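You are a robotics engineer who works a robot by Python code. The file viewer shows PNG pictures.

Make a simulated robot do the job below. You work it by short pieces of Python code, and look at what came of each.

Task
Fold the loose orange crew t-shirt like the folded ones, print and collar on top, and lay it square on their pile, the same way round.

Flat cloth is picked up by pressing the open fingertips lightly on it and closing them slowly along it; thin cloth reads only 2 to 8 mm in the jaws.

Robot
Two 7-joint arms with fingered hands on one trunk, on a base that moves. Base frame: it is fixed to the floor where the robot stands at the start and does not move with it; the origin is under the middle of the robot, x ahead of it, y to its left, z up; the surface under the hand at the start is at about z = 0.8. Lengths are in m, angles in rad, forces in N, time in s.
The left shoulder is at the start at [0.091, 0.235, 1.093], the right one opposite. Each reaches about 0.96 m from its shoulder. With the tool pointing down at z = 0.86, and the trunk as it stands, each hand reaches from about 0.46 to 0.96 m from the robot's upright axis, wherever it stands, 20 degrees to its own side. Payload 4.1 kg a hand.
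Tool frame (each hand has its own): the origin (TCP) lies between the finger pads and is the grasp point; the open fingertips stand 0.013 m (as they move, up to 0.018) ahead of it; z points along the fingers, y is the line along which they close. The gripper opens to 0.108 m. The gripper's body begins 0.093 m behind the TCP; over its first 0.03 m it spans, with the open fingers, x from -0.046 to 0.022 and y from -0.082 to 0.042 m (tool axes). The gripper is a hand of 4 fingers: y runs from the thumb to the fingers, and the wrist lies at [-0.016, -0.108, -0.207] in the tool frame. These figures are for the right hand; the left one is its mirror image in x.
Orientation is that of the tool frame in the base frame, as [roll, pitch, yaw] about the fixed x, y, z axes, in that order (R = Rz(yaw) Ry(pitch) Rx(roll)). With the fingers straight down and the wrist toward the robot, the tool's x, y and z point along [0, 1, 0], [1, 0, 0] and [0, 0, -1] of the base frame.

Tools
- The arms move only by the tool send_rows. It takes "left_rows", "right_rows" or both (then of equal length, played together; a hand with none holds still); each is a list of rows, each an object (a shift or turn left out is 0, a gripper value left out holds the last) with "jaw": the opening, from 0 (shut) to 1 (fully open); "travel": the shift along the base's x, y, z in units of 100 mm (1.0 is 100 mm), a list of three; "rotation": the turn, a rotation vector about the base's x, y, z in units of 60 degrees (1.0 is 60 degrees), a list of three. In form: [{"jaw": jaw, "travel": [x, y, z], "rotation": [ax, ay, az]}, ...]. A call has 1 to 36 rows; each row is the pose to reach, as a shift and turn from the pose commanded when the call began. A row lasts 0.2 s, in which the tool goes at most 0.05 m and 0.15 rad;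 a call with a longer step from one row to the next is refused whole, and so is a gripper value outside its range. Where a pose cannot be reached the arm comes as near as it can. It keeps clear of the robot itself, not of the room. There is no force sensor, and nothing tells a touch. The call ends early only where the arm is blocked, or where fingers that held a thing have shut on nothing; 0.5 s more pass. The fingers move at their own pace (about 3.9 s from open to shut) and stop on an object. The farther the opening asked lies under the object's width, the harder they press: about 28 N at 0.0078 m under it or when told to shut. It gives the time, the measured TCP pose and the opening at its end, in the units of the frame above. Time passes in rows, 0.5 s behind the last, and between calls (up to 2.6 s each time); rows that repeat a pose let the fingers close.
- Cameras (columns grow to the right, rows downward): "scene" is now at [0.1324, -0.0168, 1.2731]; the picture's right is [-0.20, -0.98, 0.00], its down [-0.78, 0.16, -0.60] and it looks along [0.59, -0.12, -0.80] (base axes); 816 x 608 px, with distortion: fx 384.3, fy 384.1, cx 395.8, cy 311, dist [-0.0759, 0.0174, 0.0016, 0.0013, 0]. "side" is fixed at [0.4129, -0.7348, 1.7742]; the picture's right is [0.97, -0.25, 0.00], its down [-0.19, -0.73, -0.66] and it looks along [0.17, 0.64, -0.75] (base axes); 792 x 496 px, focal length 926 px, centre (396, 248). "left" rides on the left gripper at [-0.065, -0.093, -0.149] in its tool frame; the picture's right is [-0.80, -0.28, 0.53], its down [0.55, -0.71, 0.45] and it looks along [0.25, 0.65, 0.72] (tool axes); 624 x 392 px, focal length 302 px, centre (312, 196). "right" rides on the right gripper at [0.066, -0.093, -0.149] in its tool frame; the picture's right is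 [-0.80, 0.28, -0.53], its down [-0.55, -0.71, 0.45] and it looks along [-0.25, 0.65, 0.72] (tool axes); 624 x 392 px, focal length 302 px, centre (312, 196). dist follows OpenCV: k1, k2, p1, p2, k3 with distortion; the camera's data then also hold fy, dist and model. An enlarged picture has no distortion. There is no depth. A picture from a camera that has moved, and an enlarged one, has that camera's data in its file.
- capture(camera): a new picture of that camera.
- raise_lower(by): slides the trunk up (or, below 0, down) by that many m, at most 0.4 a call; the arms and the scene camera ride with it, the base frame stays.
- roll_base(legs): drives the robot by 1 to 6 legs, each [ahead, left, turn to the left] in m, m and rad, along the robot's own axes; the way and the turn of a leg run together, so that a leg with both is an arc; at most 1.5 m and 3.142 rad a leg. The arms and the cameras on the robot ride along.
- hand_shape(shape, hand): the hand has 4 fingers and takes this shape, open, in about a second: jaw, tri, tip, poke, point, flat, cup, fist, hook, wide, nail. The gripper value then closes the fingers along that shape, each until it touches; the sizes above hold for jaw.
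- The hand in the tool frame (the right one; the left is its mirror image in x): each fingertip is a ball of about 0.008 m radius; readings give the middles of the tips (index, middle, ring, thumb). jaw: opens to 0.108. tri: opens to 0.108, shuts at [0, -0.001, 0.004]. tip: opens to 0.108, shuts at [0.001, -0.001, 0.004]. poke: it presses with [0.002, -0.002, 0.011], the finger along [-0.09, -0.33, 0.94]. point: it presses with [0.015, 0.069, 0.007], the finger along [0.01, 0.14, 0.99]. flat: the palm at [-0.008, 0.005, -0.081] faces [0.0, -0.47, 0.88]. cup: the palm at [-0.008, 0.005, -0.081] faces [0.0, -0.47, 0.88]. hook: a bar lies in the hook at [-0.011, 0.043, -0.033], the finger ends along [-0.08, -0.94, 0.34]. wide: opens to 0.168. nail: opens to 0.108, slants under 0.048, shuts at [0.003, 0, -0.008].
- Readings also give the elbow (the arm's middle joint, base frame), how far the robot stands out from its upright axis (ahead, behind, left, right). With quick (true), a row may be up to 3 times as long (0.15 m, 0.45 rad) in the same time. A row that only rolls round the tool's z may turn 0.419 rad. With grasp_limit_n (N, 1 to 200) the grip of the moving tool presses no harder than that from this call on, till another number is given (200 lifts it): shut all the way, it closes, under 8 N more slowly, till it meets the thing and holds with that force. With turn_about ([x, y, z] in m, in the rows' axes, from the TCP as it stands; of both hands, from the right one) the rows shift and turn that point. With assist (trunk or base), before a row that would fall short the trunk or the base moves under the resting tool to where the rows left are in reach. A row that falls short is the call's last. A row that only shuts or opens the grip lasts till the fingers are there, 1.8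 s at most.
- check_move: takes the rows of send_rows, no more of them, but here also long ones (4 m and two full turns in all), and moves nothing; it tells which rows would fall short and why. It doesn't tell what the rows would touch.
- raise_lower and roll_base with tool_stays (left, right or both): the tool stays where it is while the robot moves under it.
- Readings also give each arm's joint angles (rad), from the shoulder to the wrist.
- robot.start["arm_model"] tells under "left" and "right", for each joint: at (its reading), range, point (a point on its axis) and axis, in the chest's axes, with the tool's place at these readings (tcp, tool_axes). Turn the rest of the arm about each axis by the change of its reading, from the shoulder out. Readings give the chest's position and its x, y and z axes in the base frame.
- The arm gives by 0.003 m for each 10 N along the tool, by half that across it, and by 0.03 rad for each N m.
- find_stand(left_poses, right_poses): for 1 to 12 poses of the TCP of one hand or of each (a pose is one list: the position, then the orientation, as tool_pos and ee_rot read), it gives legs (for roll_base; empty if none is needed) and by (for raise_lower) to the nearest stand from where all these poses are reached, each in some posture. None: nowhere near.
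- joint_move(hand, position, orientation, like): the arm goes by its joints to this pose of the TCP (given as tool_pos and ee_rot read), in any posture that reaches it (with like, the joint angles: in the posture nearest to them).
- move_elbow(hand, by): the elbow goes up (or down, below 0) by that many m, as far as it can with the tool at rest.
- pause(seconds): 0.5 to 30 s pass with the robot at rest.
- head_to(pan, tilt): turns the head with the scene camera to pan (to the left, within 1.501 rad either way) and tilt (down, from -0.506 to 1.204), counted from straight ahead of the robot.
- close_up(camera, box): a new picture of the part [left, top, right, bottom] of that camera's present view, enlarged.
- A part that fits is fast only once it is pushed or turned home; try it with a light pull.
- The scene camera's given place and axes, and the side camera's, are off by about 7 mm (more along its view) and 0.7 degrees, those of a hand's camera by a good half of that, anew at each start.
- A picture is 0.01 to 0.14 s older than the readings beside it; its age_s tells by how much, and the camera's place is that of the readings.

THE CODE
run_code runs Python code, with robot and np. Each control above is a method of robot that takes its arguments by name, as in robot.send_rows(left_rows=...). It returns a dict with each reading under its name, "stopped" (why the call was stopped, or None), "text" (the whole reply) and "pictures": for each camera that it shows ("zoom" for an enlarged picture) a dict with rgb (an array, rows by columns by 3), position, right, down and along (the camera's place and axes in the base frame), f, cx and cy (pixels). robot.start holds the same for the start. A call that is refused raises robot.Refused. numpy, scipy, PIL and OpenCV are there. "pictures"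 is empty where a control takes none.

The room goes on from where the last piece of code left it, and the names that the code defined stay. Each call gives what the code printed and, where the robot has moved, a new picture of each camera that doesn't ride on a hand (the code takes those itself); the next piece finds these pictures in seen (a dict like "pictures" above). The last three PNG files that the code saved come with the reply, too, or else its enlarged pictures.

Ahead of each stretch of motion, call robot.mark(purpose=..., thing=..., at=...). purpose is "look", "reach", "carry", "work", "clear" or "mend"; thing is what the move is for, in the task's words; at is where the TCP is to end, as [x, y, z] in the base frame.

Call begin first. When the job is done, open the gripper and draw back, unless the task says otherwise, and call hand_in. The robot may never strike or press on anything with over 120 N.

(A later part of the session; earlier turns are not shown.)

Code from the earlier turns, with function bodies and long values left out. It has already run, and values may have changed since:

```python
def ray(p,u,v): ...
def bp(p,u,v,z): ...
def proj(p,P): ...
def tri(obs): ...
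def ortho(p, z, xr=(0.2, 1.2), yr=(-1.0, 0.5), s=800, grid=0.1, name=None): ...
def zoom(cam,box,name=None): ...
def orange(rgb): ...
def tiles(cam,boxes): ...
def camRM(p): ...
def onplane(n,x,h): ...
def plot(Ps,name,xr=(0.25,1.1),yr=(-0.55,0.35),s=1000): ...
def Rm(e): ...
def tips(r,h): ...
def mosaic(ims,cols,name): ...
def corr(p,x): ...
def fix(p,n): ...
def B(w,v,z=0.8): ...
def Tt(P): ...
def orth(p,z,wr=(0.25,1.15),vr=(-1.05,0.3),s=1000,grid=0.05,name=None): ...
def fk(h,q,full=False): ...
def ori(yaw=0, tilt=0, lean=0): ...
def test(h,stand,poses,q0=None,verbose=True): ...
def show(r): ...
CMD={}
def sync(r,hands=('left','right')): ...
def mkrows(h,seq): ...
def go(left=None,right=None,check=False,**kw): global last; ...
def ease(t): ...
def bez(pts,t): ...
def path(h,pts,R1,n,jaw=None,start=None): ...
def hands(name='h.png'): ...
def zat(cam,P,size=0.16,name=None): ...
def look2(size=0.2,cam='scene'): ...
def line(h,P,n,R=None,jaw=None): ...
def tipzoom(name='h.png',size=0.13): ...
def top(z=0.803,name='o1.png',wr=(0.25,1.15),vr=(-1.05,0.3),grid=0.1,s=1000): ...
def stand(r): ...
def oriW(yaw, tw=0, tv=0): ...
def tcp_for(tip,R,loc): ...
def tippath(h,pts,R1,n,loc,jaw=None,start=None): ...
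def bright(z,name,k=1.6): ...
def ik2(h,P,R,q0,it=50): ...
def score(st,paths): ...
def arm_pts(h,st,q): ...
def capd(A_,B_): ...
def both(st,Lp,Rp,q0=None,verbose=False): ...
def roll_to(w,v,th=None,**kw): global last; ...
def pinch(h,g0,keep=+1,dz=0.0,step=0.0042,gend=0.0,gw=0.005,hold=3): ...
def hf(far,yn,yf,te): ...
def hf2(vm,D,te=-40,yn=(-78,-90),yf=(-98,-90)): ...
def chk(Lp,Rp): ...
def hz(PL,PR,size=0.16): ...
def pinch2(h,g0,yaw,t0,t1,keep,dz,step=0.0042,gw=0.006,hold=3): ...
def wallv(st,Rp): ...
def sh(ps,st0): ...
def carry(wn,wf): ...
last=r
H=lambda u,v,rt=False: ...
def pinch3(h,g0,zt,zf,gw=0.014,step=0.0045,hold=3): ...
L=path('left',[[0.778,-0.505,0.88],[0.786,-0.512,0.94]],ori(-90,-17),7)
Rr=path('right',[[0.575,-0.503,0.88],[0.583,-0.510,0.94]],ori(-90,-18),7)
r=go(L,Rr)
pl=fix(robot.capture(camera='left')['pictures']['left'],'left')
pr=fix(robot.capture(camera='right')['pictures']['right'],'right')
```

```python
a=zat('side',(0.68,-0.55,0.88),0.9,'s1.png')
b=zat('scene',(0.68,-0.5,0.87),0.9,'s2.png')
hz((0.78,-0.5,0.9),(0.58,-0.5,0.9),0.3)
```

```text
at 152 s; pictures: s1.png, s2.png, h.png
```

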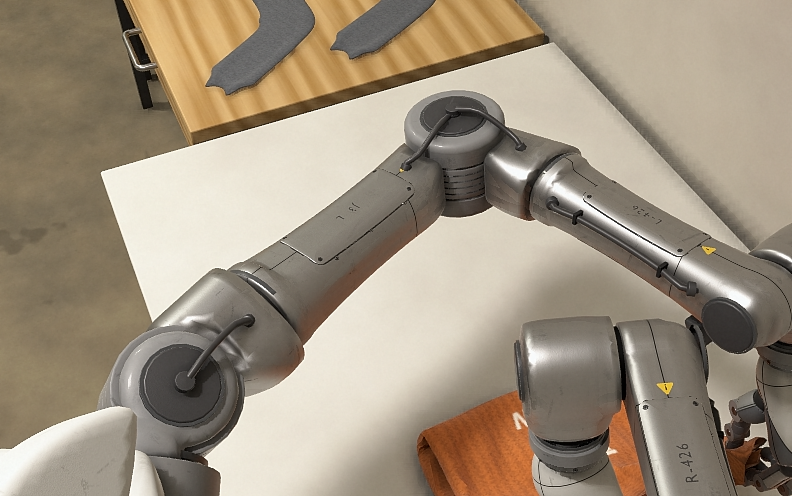

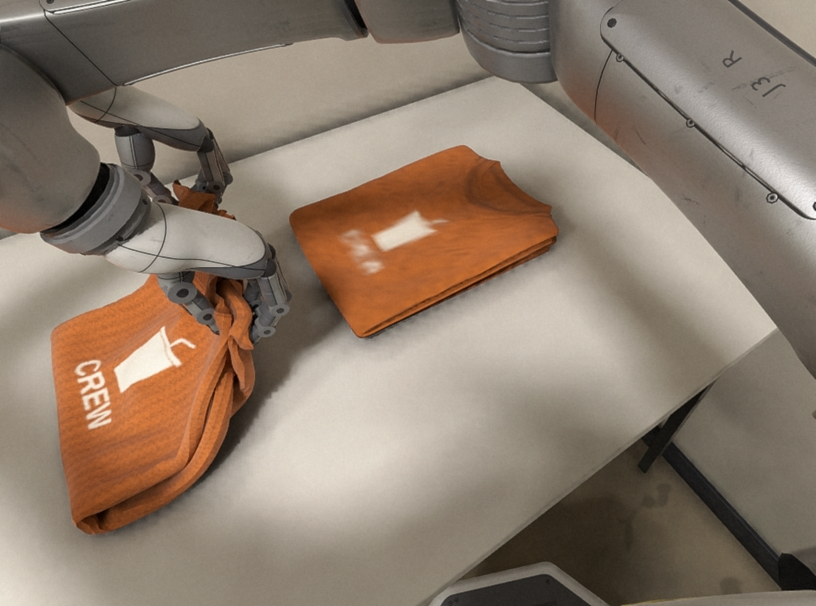

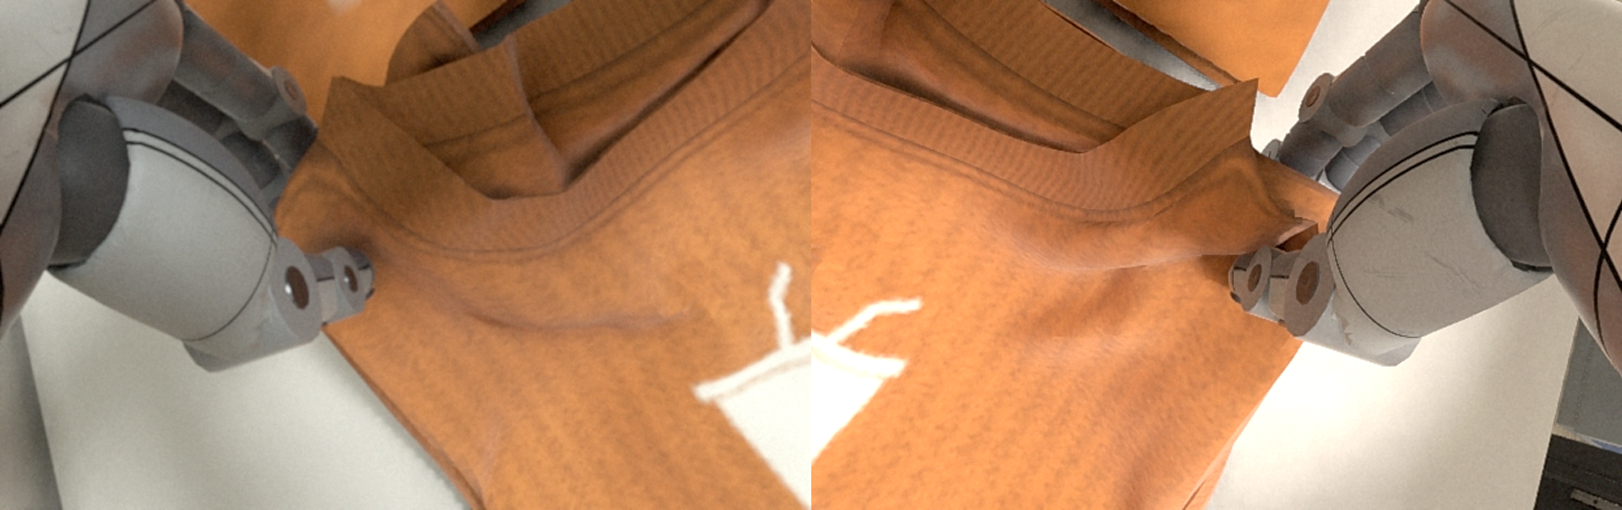

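```python
robot.mark(purpose='carry',thing='folded orange crew t-shirt',at=B(0.625,-0.875,0.865).tolist())
Lp=path('left',[(0.80,-0.515,1.04),(0.82,-0.53,1.125),(0.828,-0.61,1.125)],ori(-90,-5),14)
Rp=path('right',[(0.597,-0.514,1.04),(0.617,-0.53,1.125),(0.625,-0.61,1.125)],ori(-90,-5),14)
c=chk(Lp,Rp);print(c)
if 'every row is in reach' in c:
    go(Lp,Rp)
    zat('scene',(0.70,-0.62,0.93),0.8,'s2.png')
    hz((0.78,-0.6,1.0),(0.65,-0.6,1.0),0.5)
```

```text
every row is in reach
stopped None t 155.8
left [ 0.8282 -0.6116  1.1248] gap 0.0146 y [ 0.001 -0.996 -0.087] z [-0.     0.087 -0.996] q [1.496, 1.0, -0.831, 1.421, 1.834, -1.517, -0.326] elb [ 0.64 -0.28  1.2 ]
   tips [[0.8198, -0.626, 1.1195], [0.8383, -0.6266, 1.1195], [0.856, -0.6234, 1.1229], [0.8273, -0.603, 1.1251]]
right [ 0.6249 -0.6116  1.1252] gap 0.0093 y [ 0.001 -0.996 -0.09 ] z [ 0.002  0.09  -0.996] q [2.351, 0.243, -1.796, 1.101, -1.063, 1.796, -0.888] elb [ 0.38 -0.76  1.39]
   tips [[0.633, -0.6237, 1.1203], [0.6147, -0.6243, 1.1199], [0.5974, -0.6221, 1.1236], [0.6259, -0.6027, 1.1231]]
base [ 0.093 -0.524] -24.2 chest z 1.1172
at 156 s; pictures: scene, side, s2.png, h.png
```

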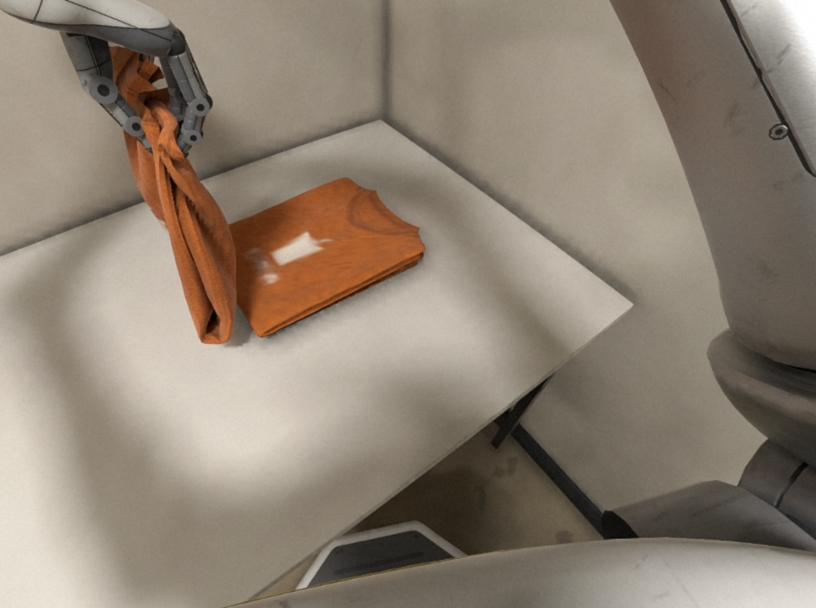

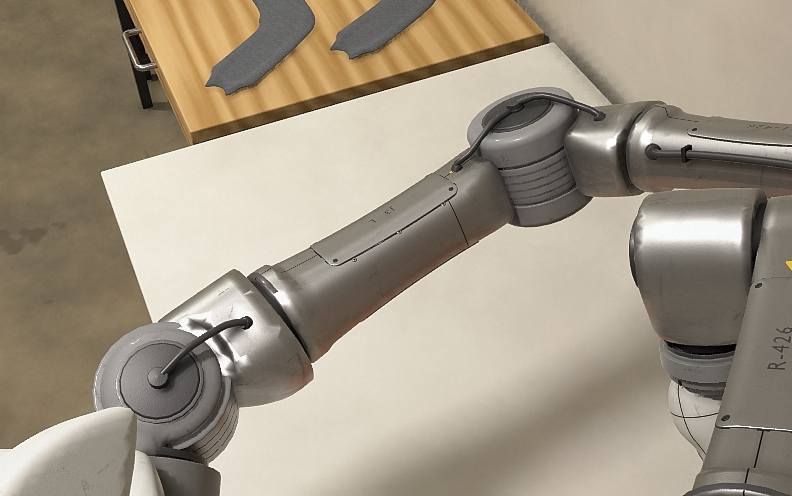

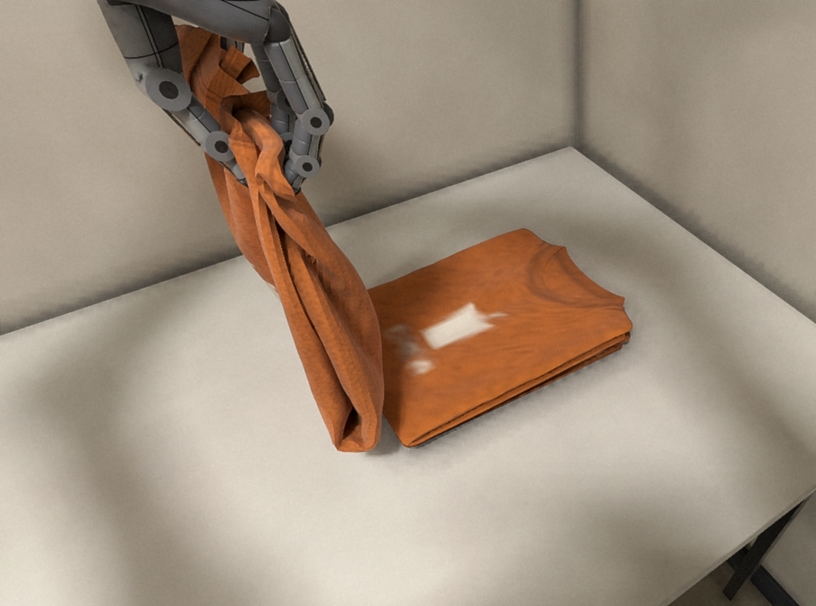

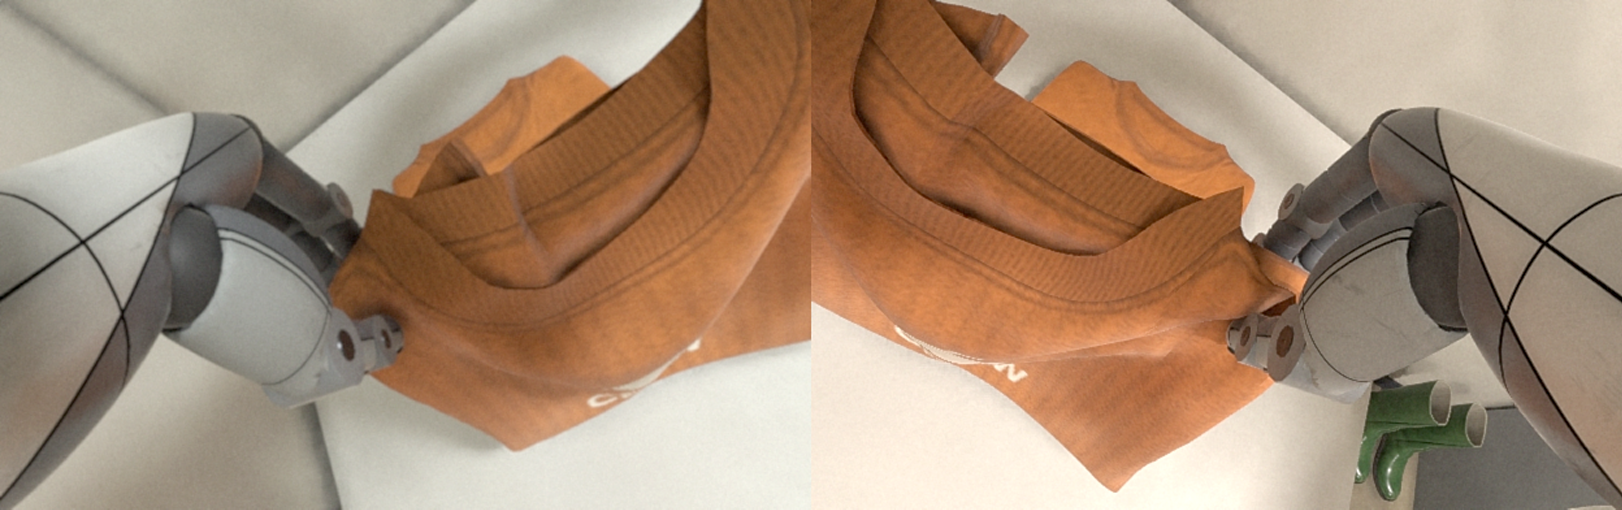

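```python
sc=zat('scene',(0.64,-0.60,0.87),0.3,'s2.png')
rc=zat('right',(0.66,-0.60,0.85),0.5,'r.png')
lc=zat('left',(0.8,-0.60,0.85),0.5,'l.png')
for p in (sc,rc,lc): print(np.round(Tt(p['position']),3),p['rgb'].shape)
```

```text
[ 0.205 -0.591  1.317] (606, 816, 3)
[ 0.69  -0.531  1.281] (392, 624, 3)
[ 0.762 -0.53   1.281] (392, 624, 3)
at 158 s; pictures: s2.png, r.png, l.png
```

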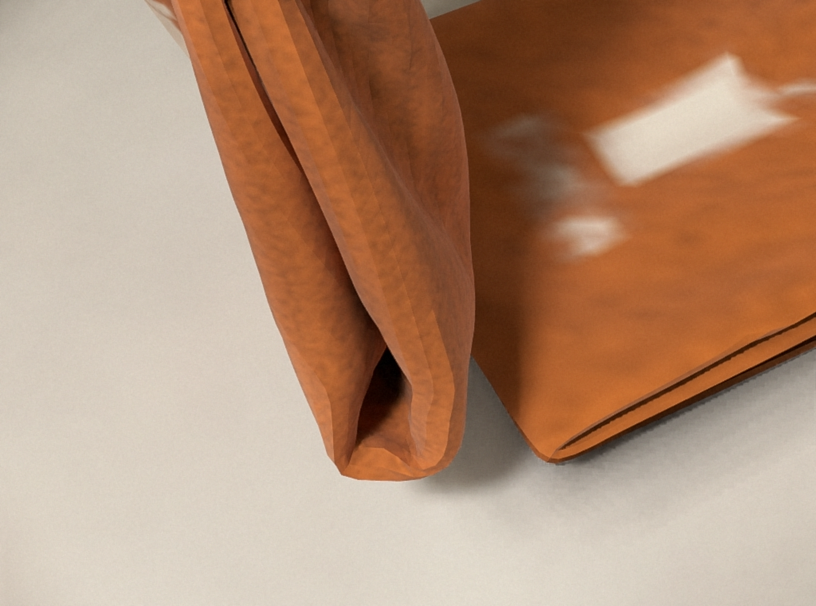

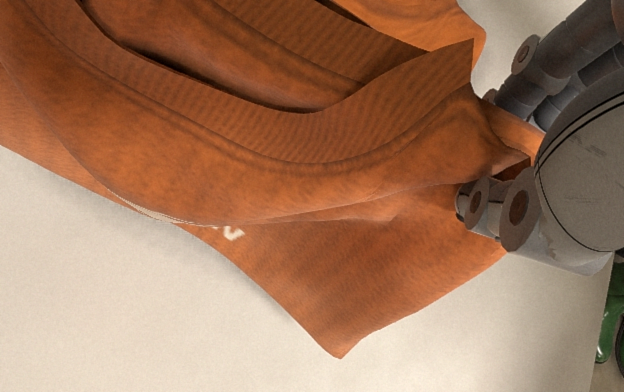

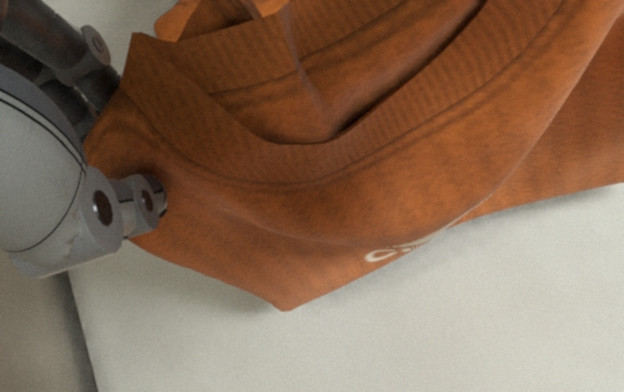

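```python
X,e=tri([(sc,343,475),(rc,340,358)]);print(Tt(X),e)
z=Tt(X)[2]
for zz in (z-0.01,z,z+0.01):
    print(zz,'far corner',Tt(bp(lc,286,310,zz)),'near right',Tt(bp(sc,440,472,zz)))
print('pile corner',Tt(bp(sc,548,460,0.825)),Tt(bp(sc,548,460,0.815)))
```

```text
[ 0.58058127 -0.54917331  0.87202226] [array([ 2. , -1.2]), array([-0.4,  1.1])]
0.8620222649215551 far corner [ 0.85865209 -0.57951319  0.86202226] near right [ 0.57003456 -0.5766016   0.86202226]
0.8720222649215551 far corner [ 0.85633759 -0.57832437  0.87202226] near right [ 0.56200658 -0.57691434  0.87202226]
0.8820222649215551 far corner [ 0.85402308 -0.57713555  0.88202226] near right [ 0.5539786  -0.57722707  0.88202226]
pile corner [ 0.58070638 -0.61236336  0.825     ] [ 0.58834712 -0.61280112  0.815     ]
at 158 s; pictures: none, as the robot has not moved
```

```python
zat('scene',(0.60,-0.612,1.11),0.2,'s2.png');
```

```text
at 158 s; pictures: s2.png
```

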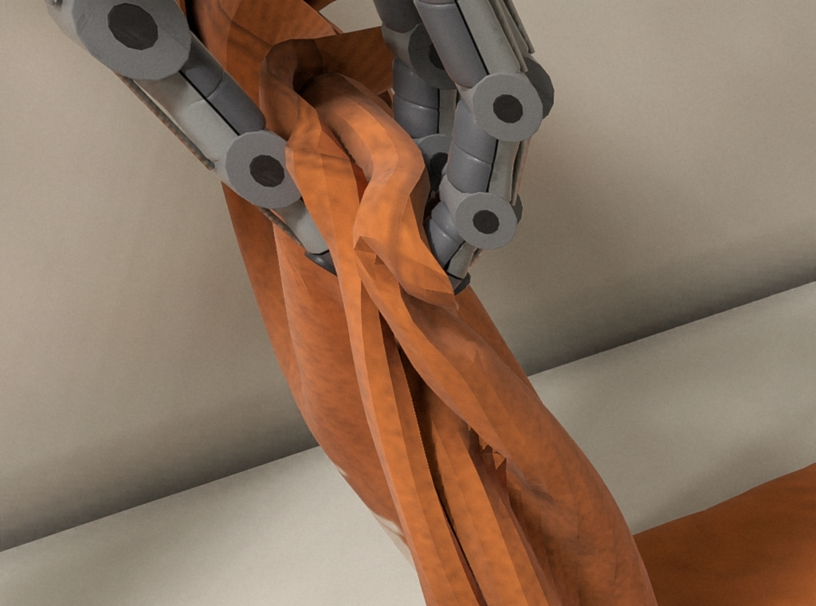

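```python
def lay(w): return [(w,-0.665,1.118),(w,-0.645,1.075),(w,-0.76,1.0),(w,-0.852,0.895)]
Lp=path('left',lay(0.828),ori(-90,6),18)
Rp=path('right',lay(0.625),ori(-90,6),18)
print(np.round([p[0][1:] for p in Lp],3).tolist())
c=chk(Lp,Rp);print(c)
if 'every row is in reach' in c:
    go(Lp,Rp)
    sc=zat('scene',(0.70,-0.76,0.86),0.55,'s2.png')
    hz((0.80,-0.8,0.85),(0.63,-0.8,0.85),0.5)
```

```text
[[-0.619, 1.123], [-0.631, 1.119], [-0.643, 1.11], [-0.656, 1.097], [-0.669, 1.082], [-0.684, 1.065], [-0.699, 1.048], [-0.716, 1.031], [-0.733, 1.014], [-0.751, 0.997], [-0.768, 0.981], [-0.784, 0.965], [-0.8, 0.95], [-0.814, 0.935], [-0.827, 0.923], [-0.837, 0.911], [-0.846, 0.902], [-0.852, 0.895]]
every row is in reach
stopped None t 162.5
left [ 0.8281 -0.8534  0.8951] gap 0.0106 y [-0.001 -0.995  0.102] z [ 0.002 -0.102 -0.995] q [1.325, 0.482, -0.969, 1.089, 1.567, -1.009, -0.414] elb [ 0.64 -0.44  1.07]
   tips [[0.8195, -0.8685, 0.8926], [0.8368, -0.8693, 0.8918], [0.8566, -0.8624, 0.8963], [0.8266, -0.8461, 0.8921]]
right [ 0.6244 -0.8536  0.8953] gap 0.0095 y [ 0.001 -0.995  0.099] z [ 0.    -0.099 -0.995] q [2.026, 0.429, -2.105, 1.463, -1.471, 1.447, -0.731] elb [ 0.41 -0.89  1.3 ]
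   tips [[0.6324, -0.8664, 0.8928], [0.6141, -0.867, 0.8925], [0.5968, -0.8642, 0.8958], [0.6251, -0.8466, 0.8928]]
base [ 0.093 -0.524] -24.2 chest z 1.1171
at 162 s; pictures: scene, side, s2.png, h.png
```

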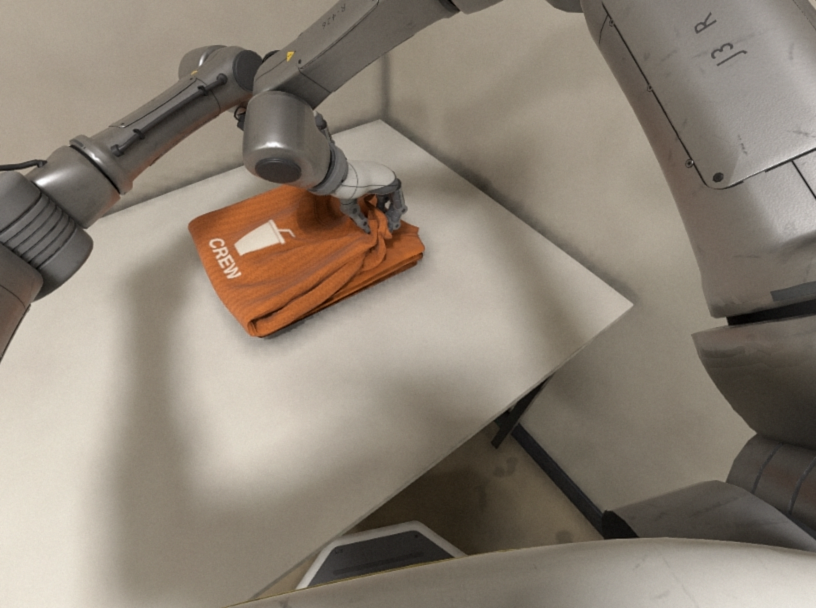

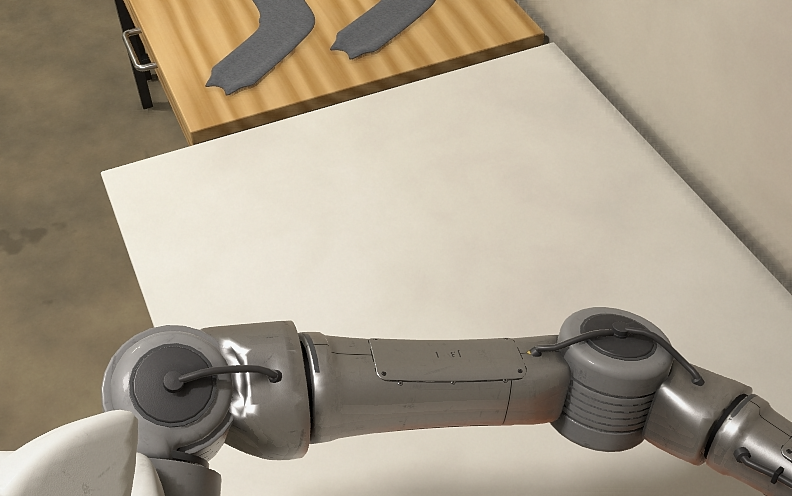

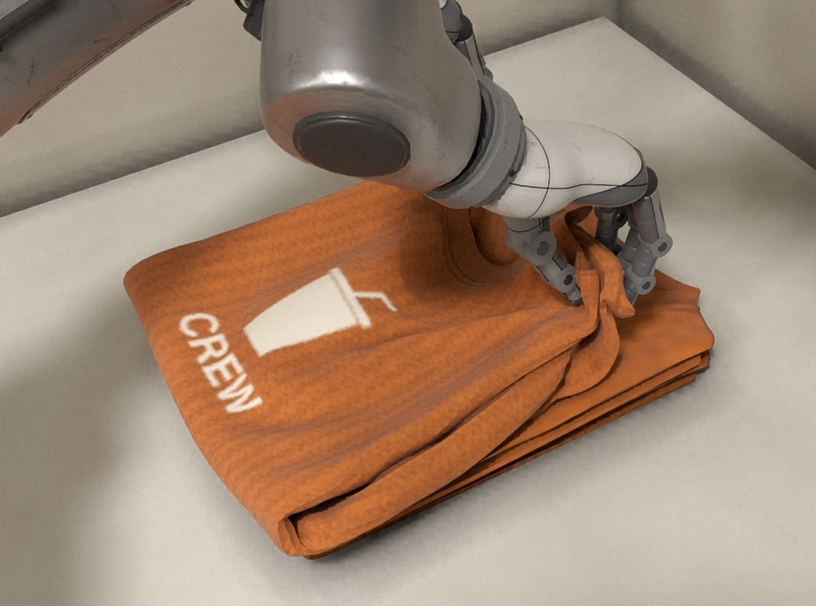

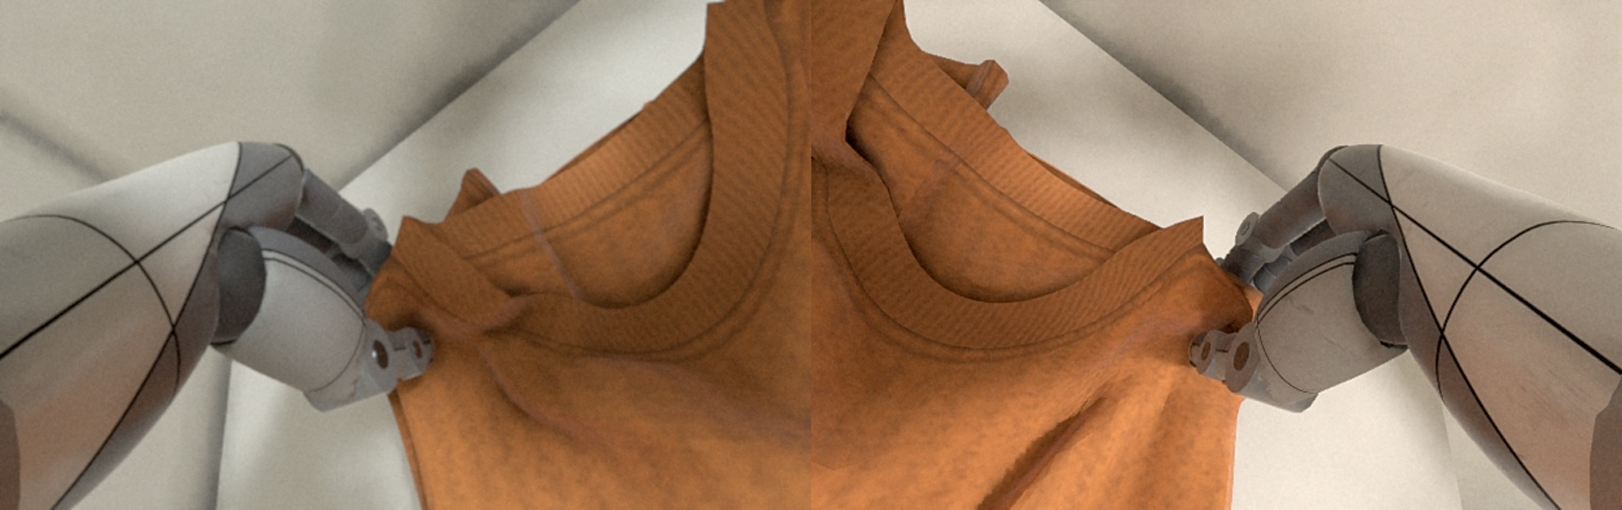

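```python
for nm,u,v,z in [('near fold corner low',288,554,0.835),('near fold corner top',280,520,0.86),('far fold corner',125,278,0.855),('fold mid',185,420,0.85),('pile near-left',308,558,0.81),('pile near right',714,345,0.83)]:
    print(nm,np.round(Tt(bp(sc,u,v,z)),3))
top(0.85,'o1.png',wr=(0.45,1.0),vr=(-1.05,-0.5),grid=0.05,s=1500)
zat('scene',(0.60,-0.85,0.87),0.22,'s2.png');
```

```text
near fold corner low [ 0.582 -0.603  0.835]
near fold corner top [ 0.588 -0.608  0.86 ]
far fold corner [ 0.865 -0.601  0.855]
fold mid [ 0.709 -0.589  0.85 ]
pile near-left [ 0.592 -0.613  0.81 ]
pile near right [ 0.58  -0.933  0.83 ]
at 162 s; pictures: o1.png, s2.png
```

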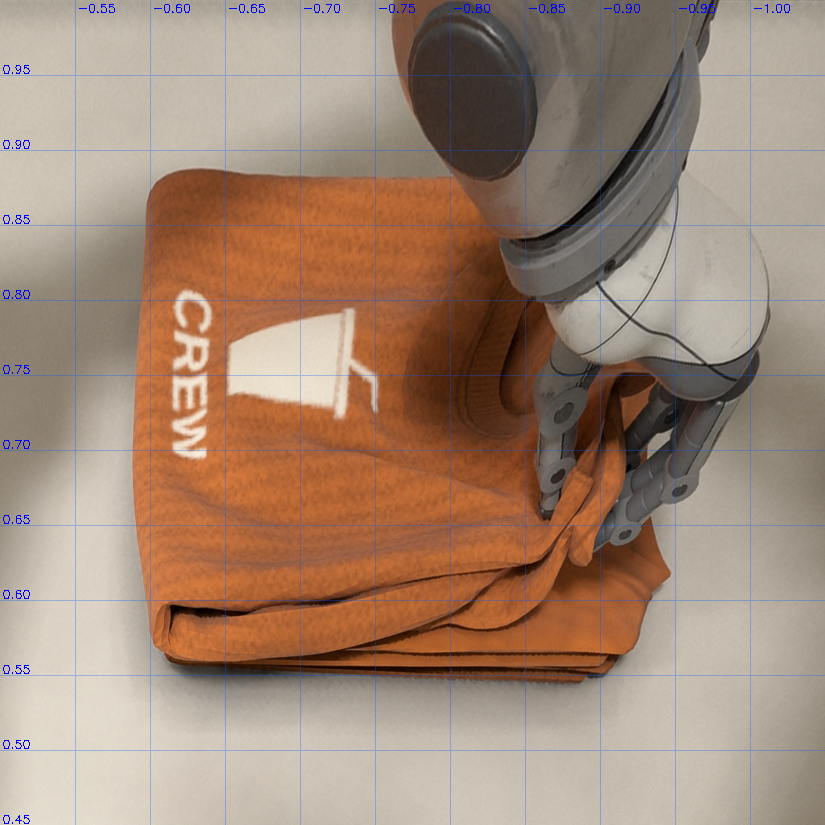

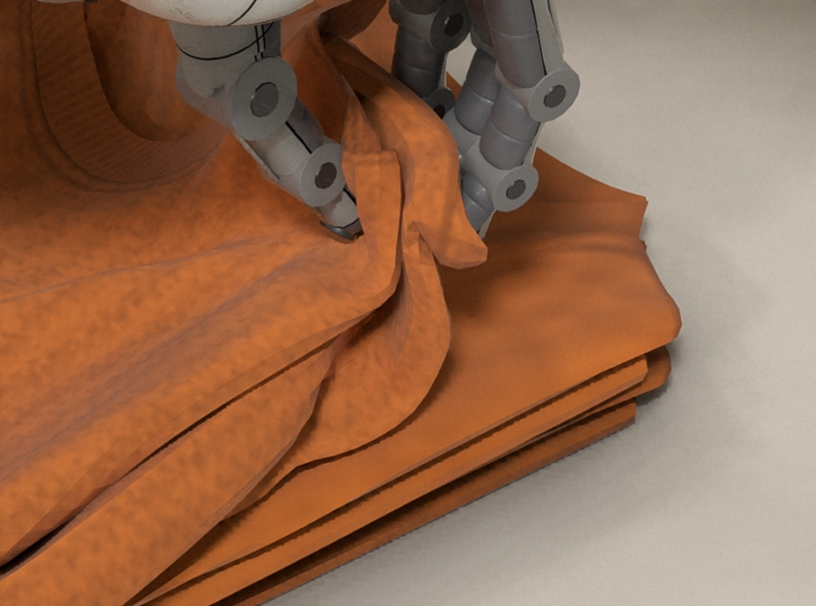

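```python
Lp=path('left',[(0.828,-0.866,0.888),(0.828,-0.869,0.872)],ori(-90,10),5)
Rp=path('right',[(0.624,-0.866,0.888),(0.623,-0.869,0.872)],ori(-90,10),5)
c=chk(Lp,Rp);print(c)
if 'every row is in reach' in c:
    go(Lp,Rp)
    sc=zat('scene',(0.70,-0.76,0.86),0.55,'s2.png')
    zat('scene',(0.60,-0.87,0.86),0.22,'s1.png');
    top(0.85,'o1.png',wr=(0.45,1.0),vr=(-1.05,-0.5),grid=0.05,s=1500)
```

```text
every row is in reach
stopped None t 164.0
left [ 0.828  -0.8701  0.8721] gap 0.0101 y [-0.001 -0.985  0.17 ] z [-0.    -0.17  -0.985] q [1.283, 0.442, -0.942, 1.047, 1.567, -0.937, -0.475] elb [ 0.63 -0.45  1.05]
   tips [[0.8199, -0.8845, 0.8703], [0.8368, -0.8862, 0.8699], [0.8566, -0.8789, 0.8738], [0.8265, -0.8629, 0.8686]]
right [ 0.6223 -0.8707  0.872 ] gap 0.0095 y [ 0.002 -0.985  0.172] z [-0.002 -0.172 -0.985] q [1.997, 0.389, -2.149, 1.452, -1.522, 1.452, -0.693] elb [ 0.42 -0.89  1.29]
   tips [[0.6303, -0.8837, 0.8704], [0.612, -0.8844, 0.8702], [0.5947, -0.8813, 0.8733], [0.6229, -0.864, 0.869]]
base [ 0.093 -0.524] -24.2 chest z 1.1171
at 164 s; pictures: scene, side, s2.png, s1.png, o1.png
```

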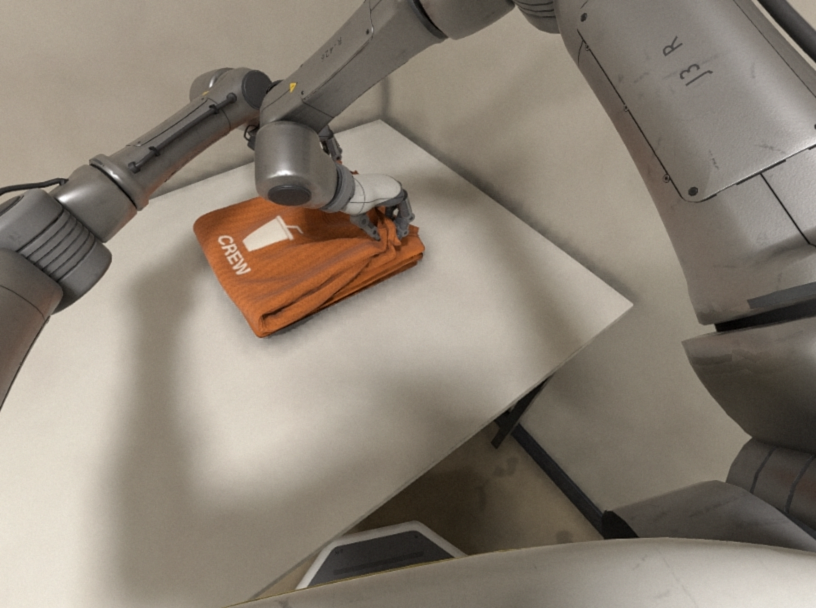

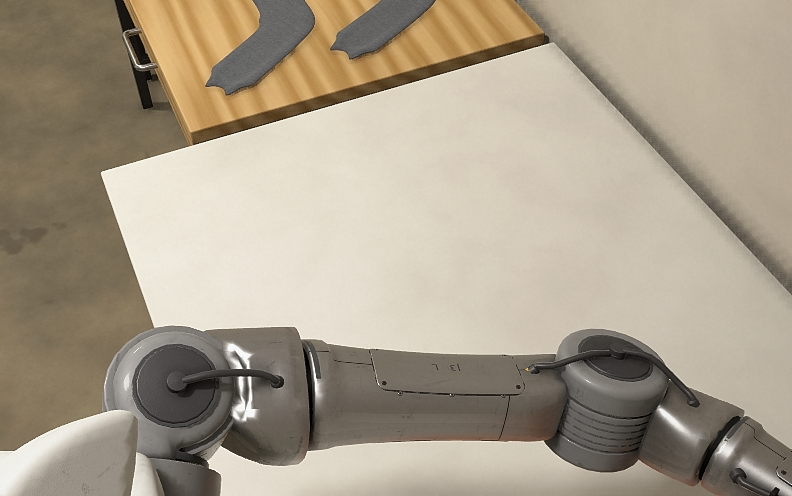

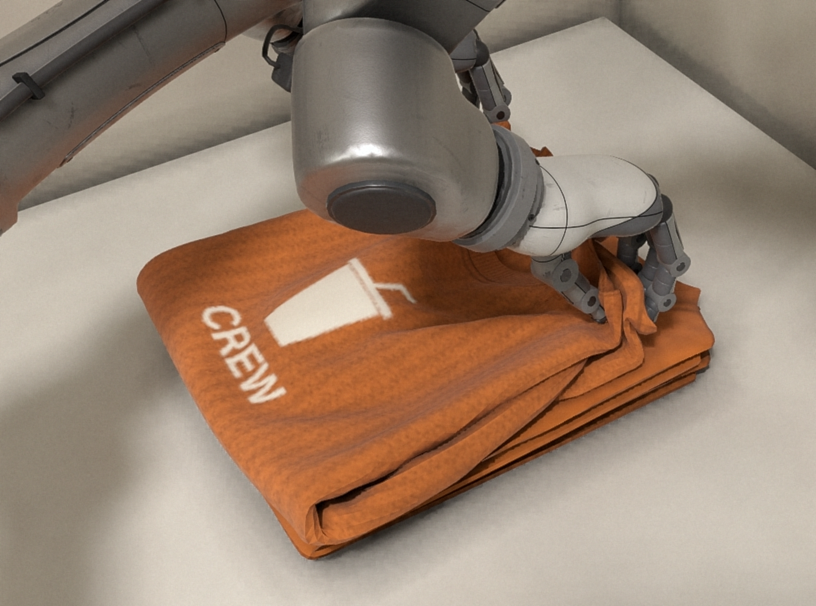

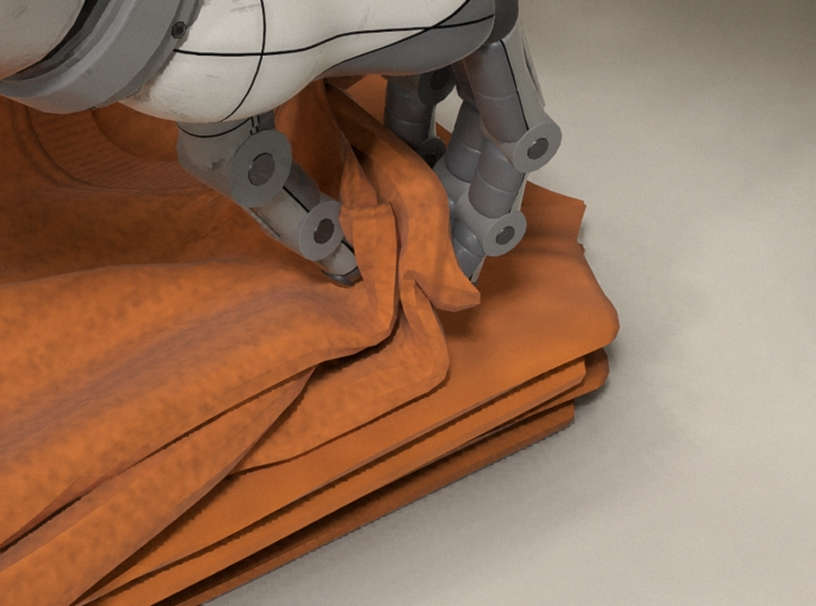

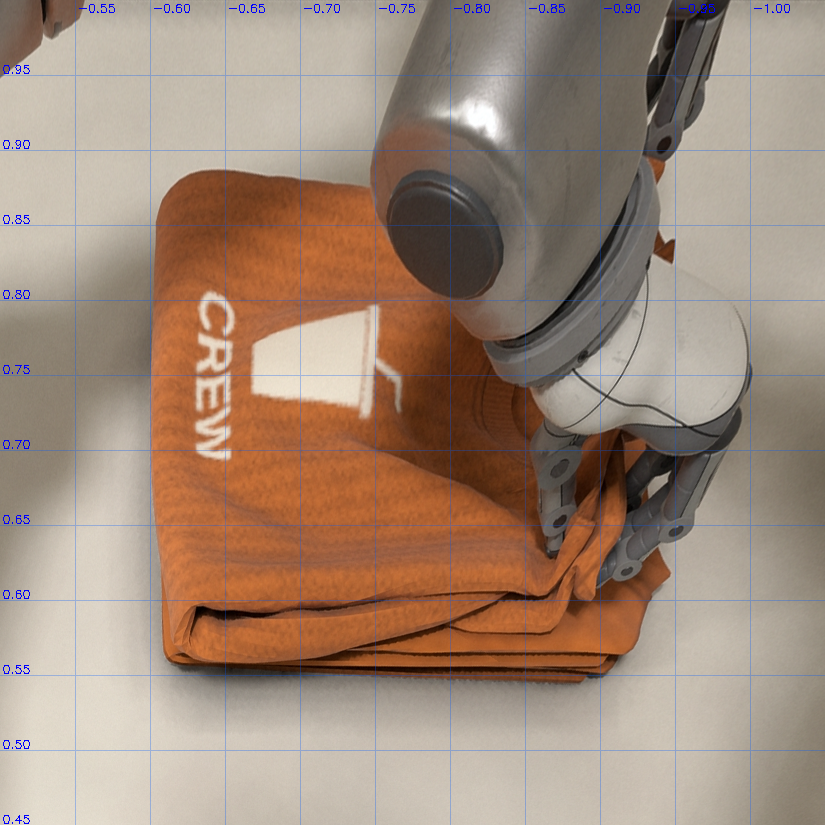

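```python
robot.mark(purpose='clear',thing='folded orange crew t-shirt on the pile',at=B(0.623,-0.91,0.89).tolist())
def rel(h):
    P0,R0_=CMD[h];out=[]
    n=12
    for k in range(1,n+1):
        s=k/n
        out.append((P0+np.array([0,-0.040*s,0.012*s*s]),ori(-90,10-4*s),0.8))
    return out
Lp=rel('left');Rp=rel('right')
c=chk(Lp,Rp);print(c)
if 'every row is in reach' in c:
    go(Lp,Rp)
    zat('scene',(0.62,-0.88,0.86),0.26,'s1.png');
    hz((0.80,-0.9,0.86),(0.63,-0.9,0.86),0.4)
```

```text
every row is in reach
stopped None t 167.7
left [ 0.8285 -0.9102  0.884 ] gap 0.088 y [-0.005 -0.994  0.108] z [-0.003 -0.108 -0.994] q [1.408, 0.279, -0.935, 0.747, 1.592, -1.009, -0.569] elb [ 0.61 -0.52  1.08]
   tips [[0.8195, -0.9613, 0.8856], [0.8372, -0.9613, 0.8854], [0.8562, -0.9614, 0.8895], [0.8357, -0.8597, 0.8757]]
right [ 0.6227 -0.9103  0.8843] gap 0.0847 y [ 0.001 -0.995  0.104] z [ 0.004 -0.104 -0.995] q [1.993, 0.513, -2.149, 1.475, -1.538, 1.395, -0.775] elb [ 0.4  -0.93  1.3 ]
   tips [[0.6316, -0.961, 0.8857], [0.613, -0.9617, 0.8852], [0.5952, -0.9616, 0.8904], [0.6167, -0.8597, 0.8766]]
base [ 0.093 -0.524] -24.2 chest z 1.1171
at 168 s; pictures: scene, side, s1.png, h.png
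```

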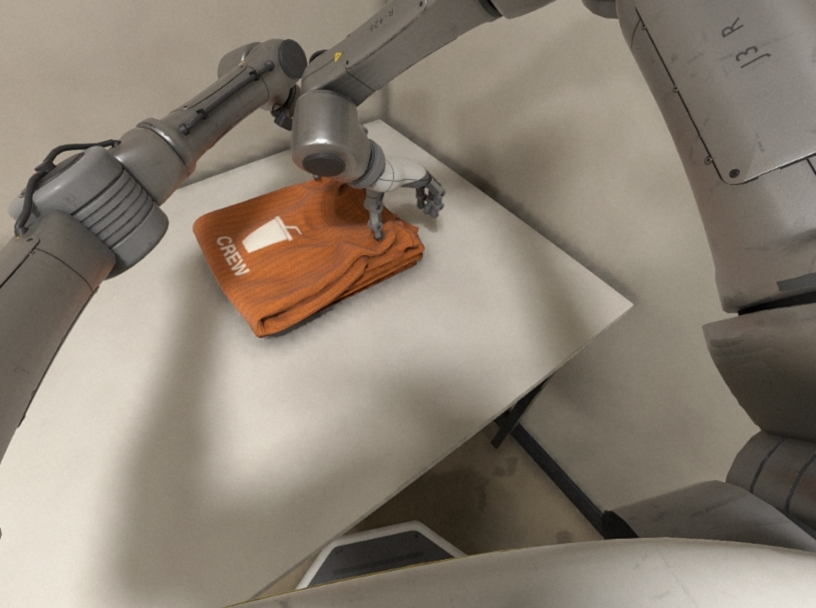

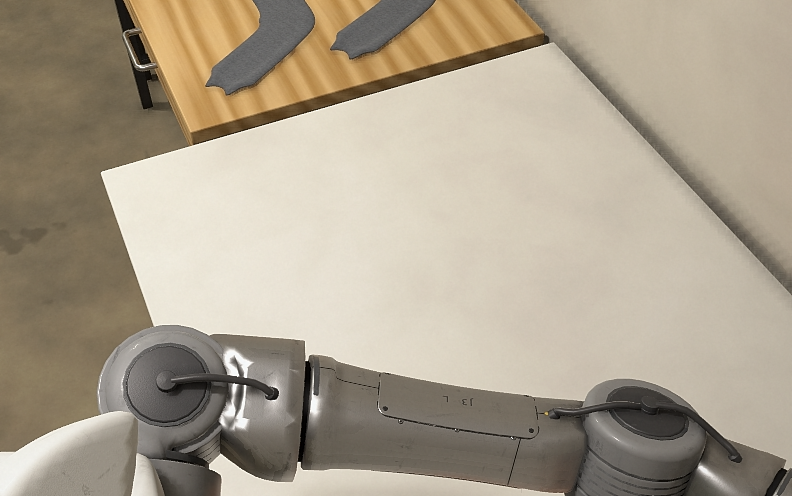

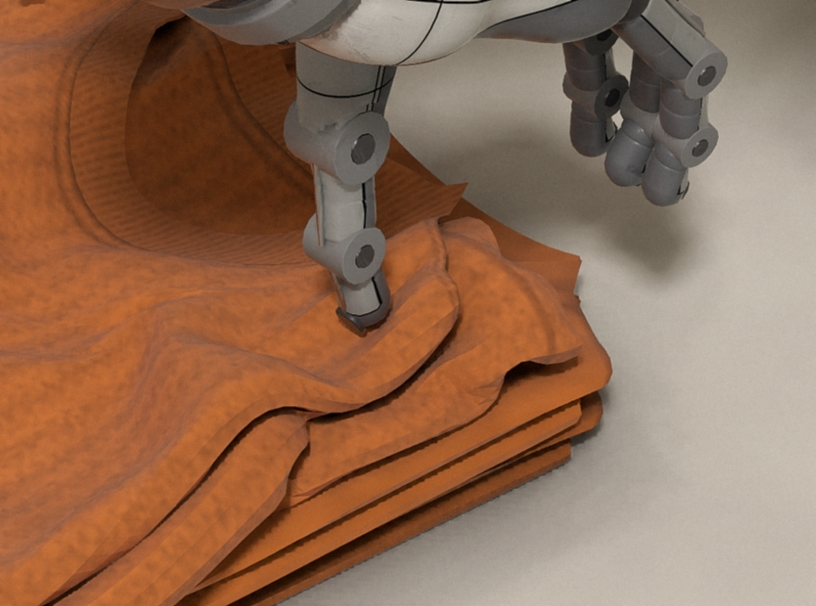

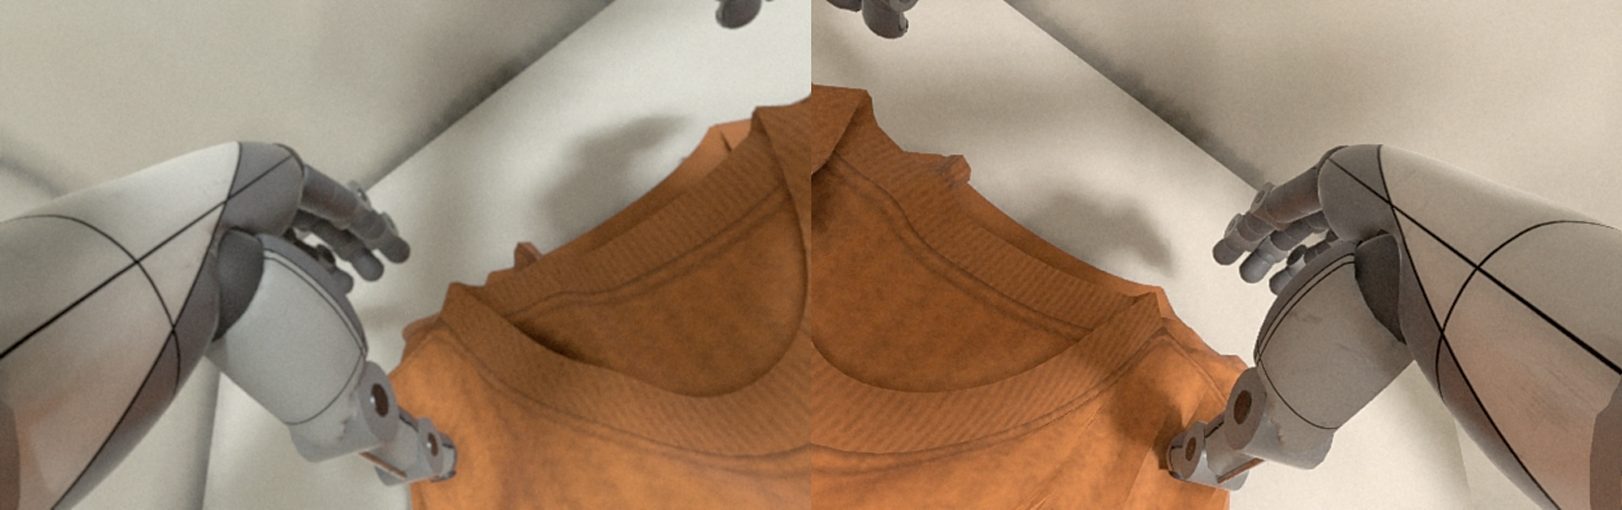

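```python
robot.mark(purpose='clear',thing='folded orange crew t-shirt on the pile',at=B(0.62,-0.72,1.10).tolist())
Lp=path('left',[(0.828,-0.915,1.0),(0.828,-0.85,1.08),(0.825,-0.70,1.10)],ori(-90,-8),11,jaw=1.0)
Rp=path('right',[(0.623,-0.915,1.0),(0.623,-0.85,1.08),(0.62,-0.72,1.10)],ori(-90,-8),11,jaw=1.0)
c=chk(Lp,Rp);print(c)
if 'every row is in reach' in c:
    go(Lp,Rp)
    sc=zat('scene',(0.70,-0.77,0.86),0.5,'s2.png')
    top(0.855,'o1.png',wr=(0.45,1.0),vr=(-1.05,-0.5),grid=0.05,s=1500)
    lc,rc=hz((0.72,-0.78,0.86),(0.72,-0.78,0.86),0.7)
```

```text
every row is in reach
stopped None t 171.1
left [ 0.8253 -0.7     1.1002] gap 0.1051 y [ 0.    -0.99  -0.142] z [-0.005  0.142 -0.99 ] q [1.566, 0.796, -0.92, 1.276, 1.747, -1.494, -0.291] elb [ 0.65 -0.36  1.2 ]
   tips [[0.8164, -0.7603, 1.0876], [0.8349, -0.7601, 1.0869], [0.8533, -0.7612, 1.0909], [0.8321, -0.6389, 1.1067]]
right [ 0.6202 -0.7201  1.0998] gap 0.1037 y [-0.    -0.99  -0.141] z [-0.003  0.141 -0.99 ] q [2.288, 0.48, -1.881, 1.33, -1.112, 1.649, -0.929] elb [ 0.36 -0.86  1.4 ]
   tips [[0.6297, -0.7807, 1.0884], [0.61, -0.7807, 1.0867], [0.5929, -0.7825, 1.0907], [0.614, -0.6587, 1.1063]]
base [ 0.093 -0.524] -24.2 chest z 1.1177
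at 171 s; pictures: scene, side, s2.png, o1.png, h.png
```

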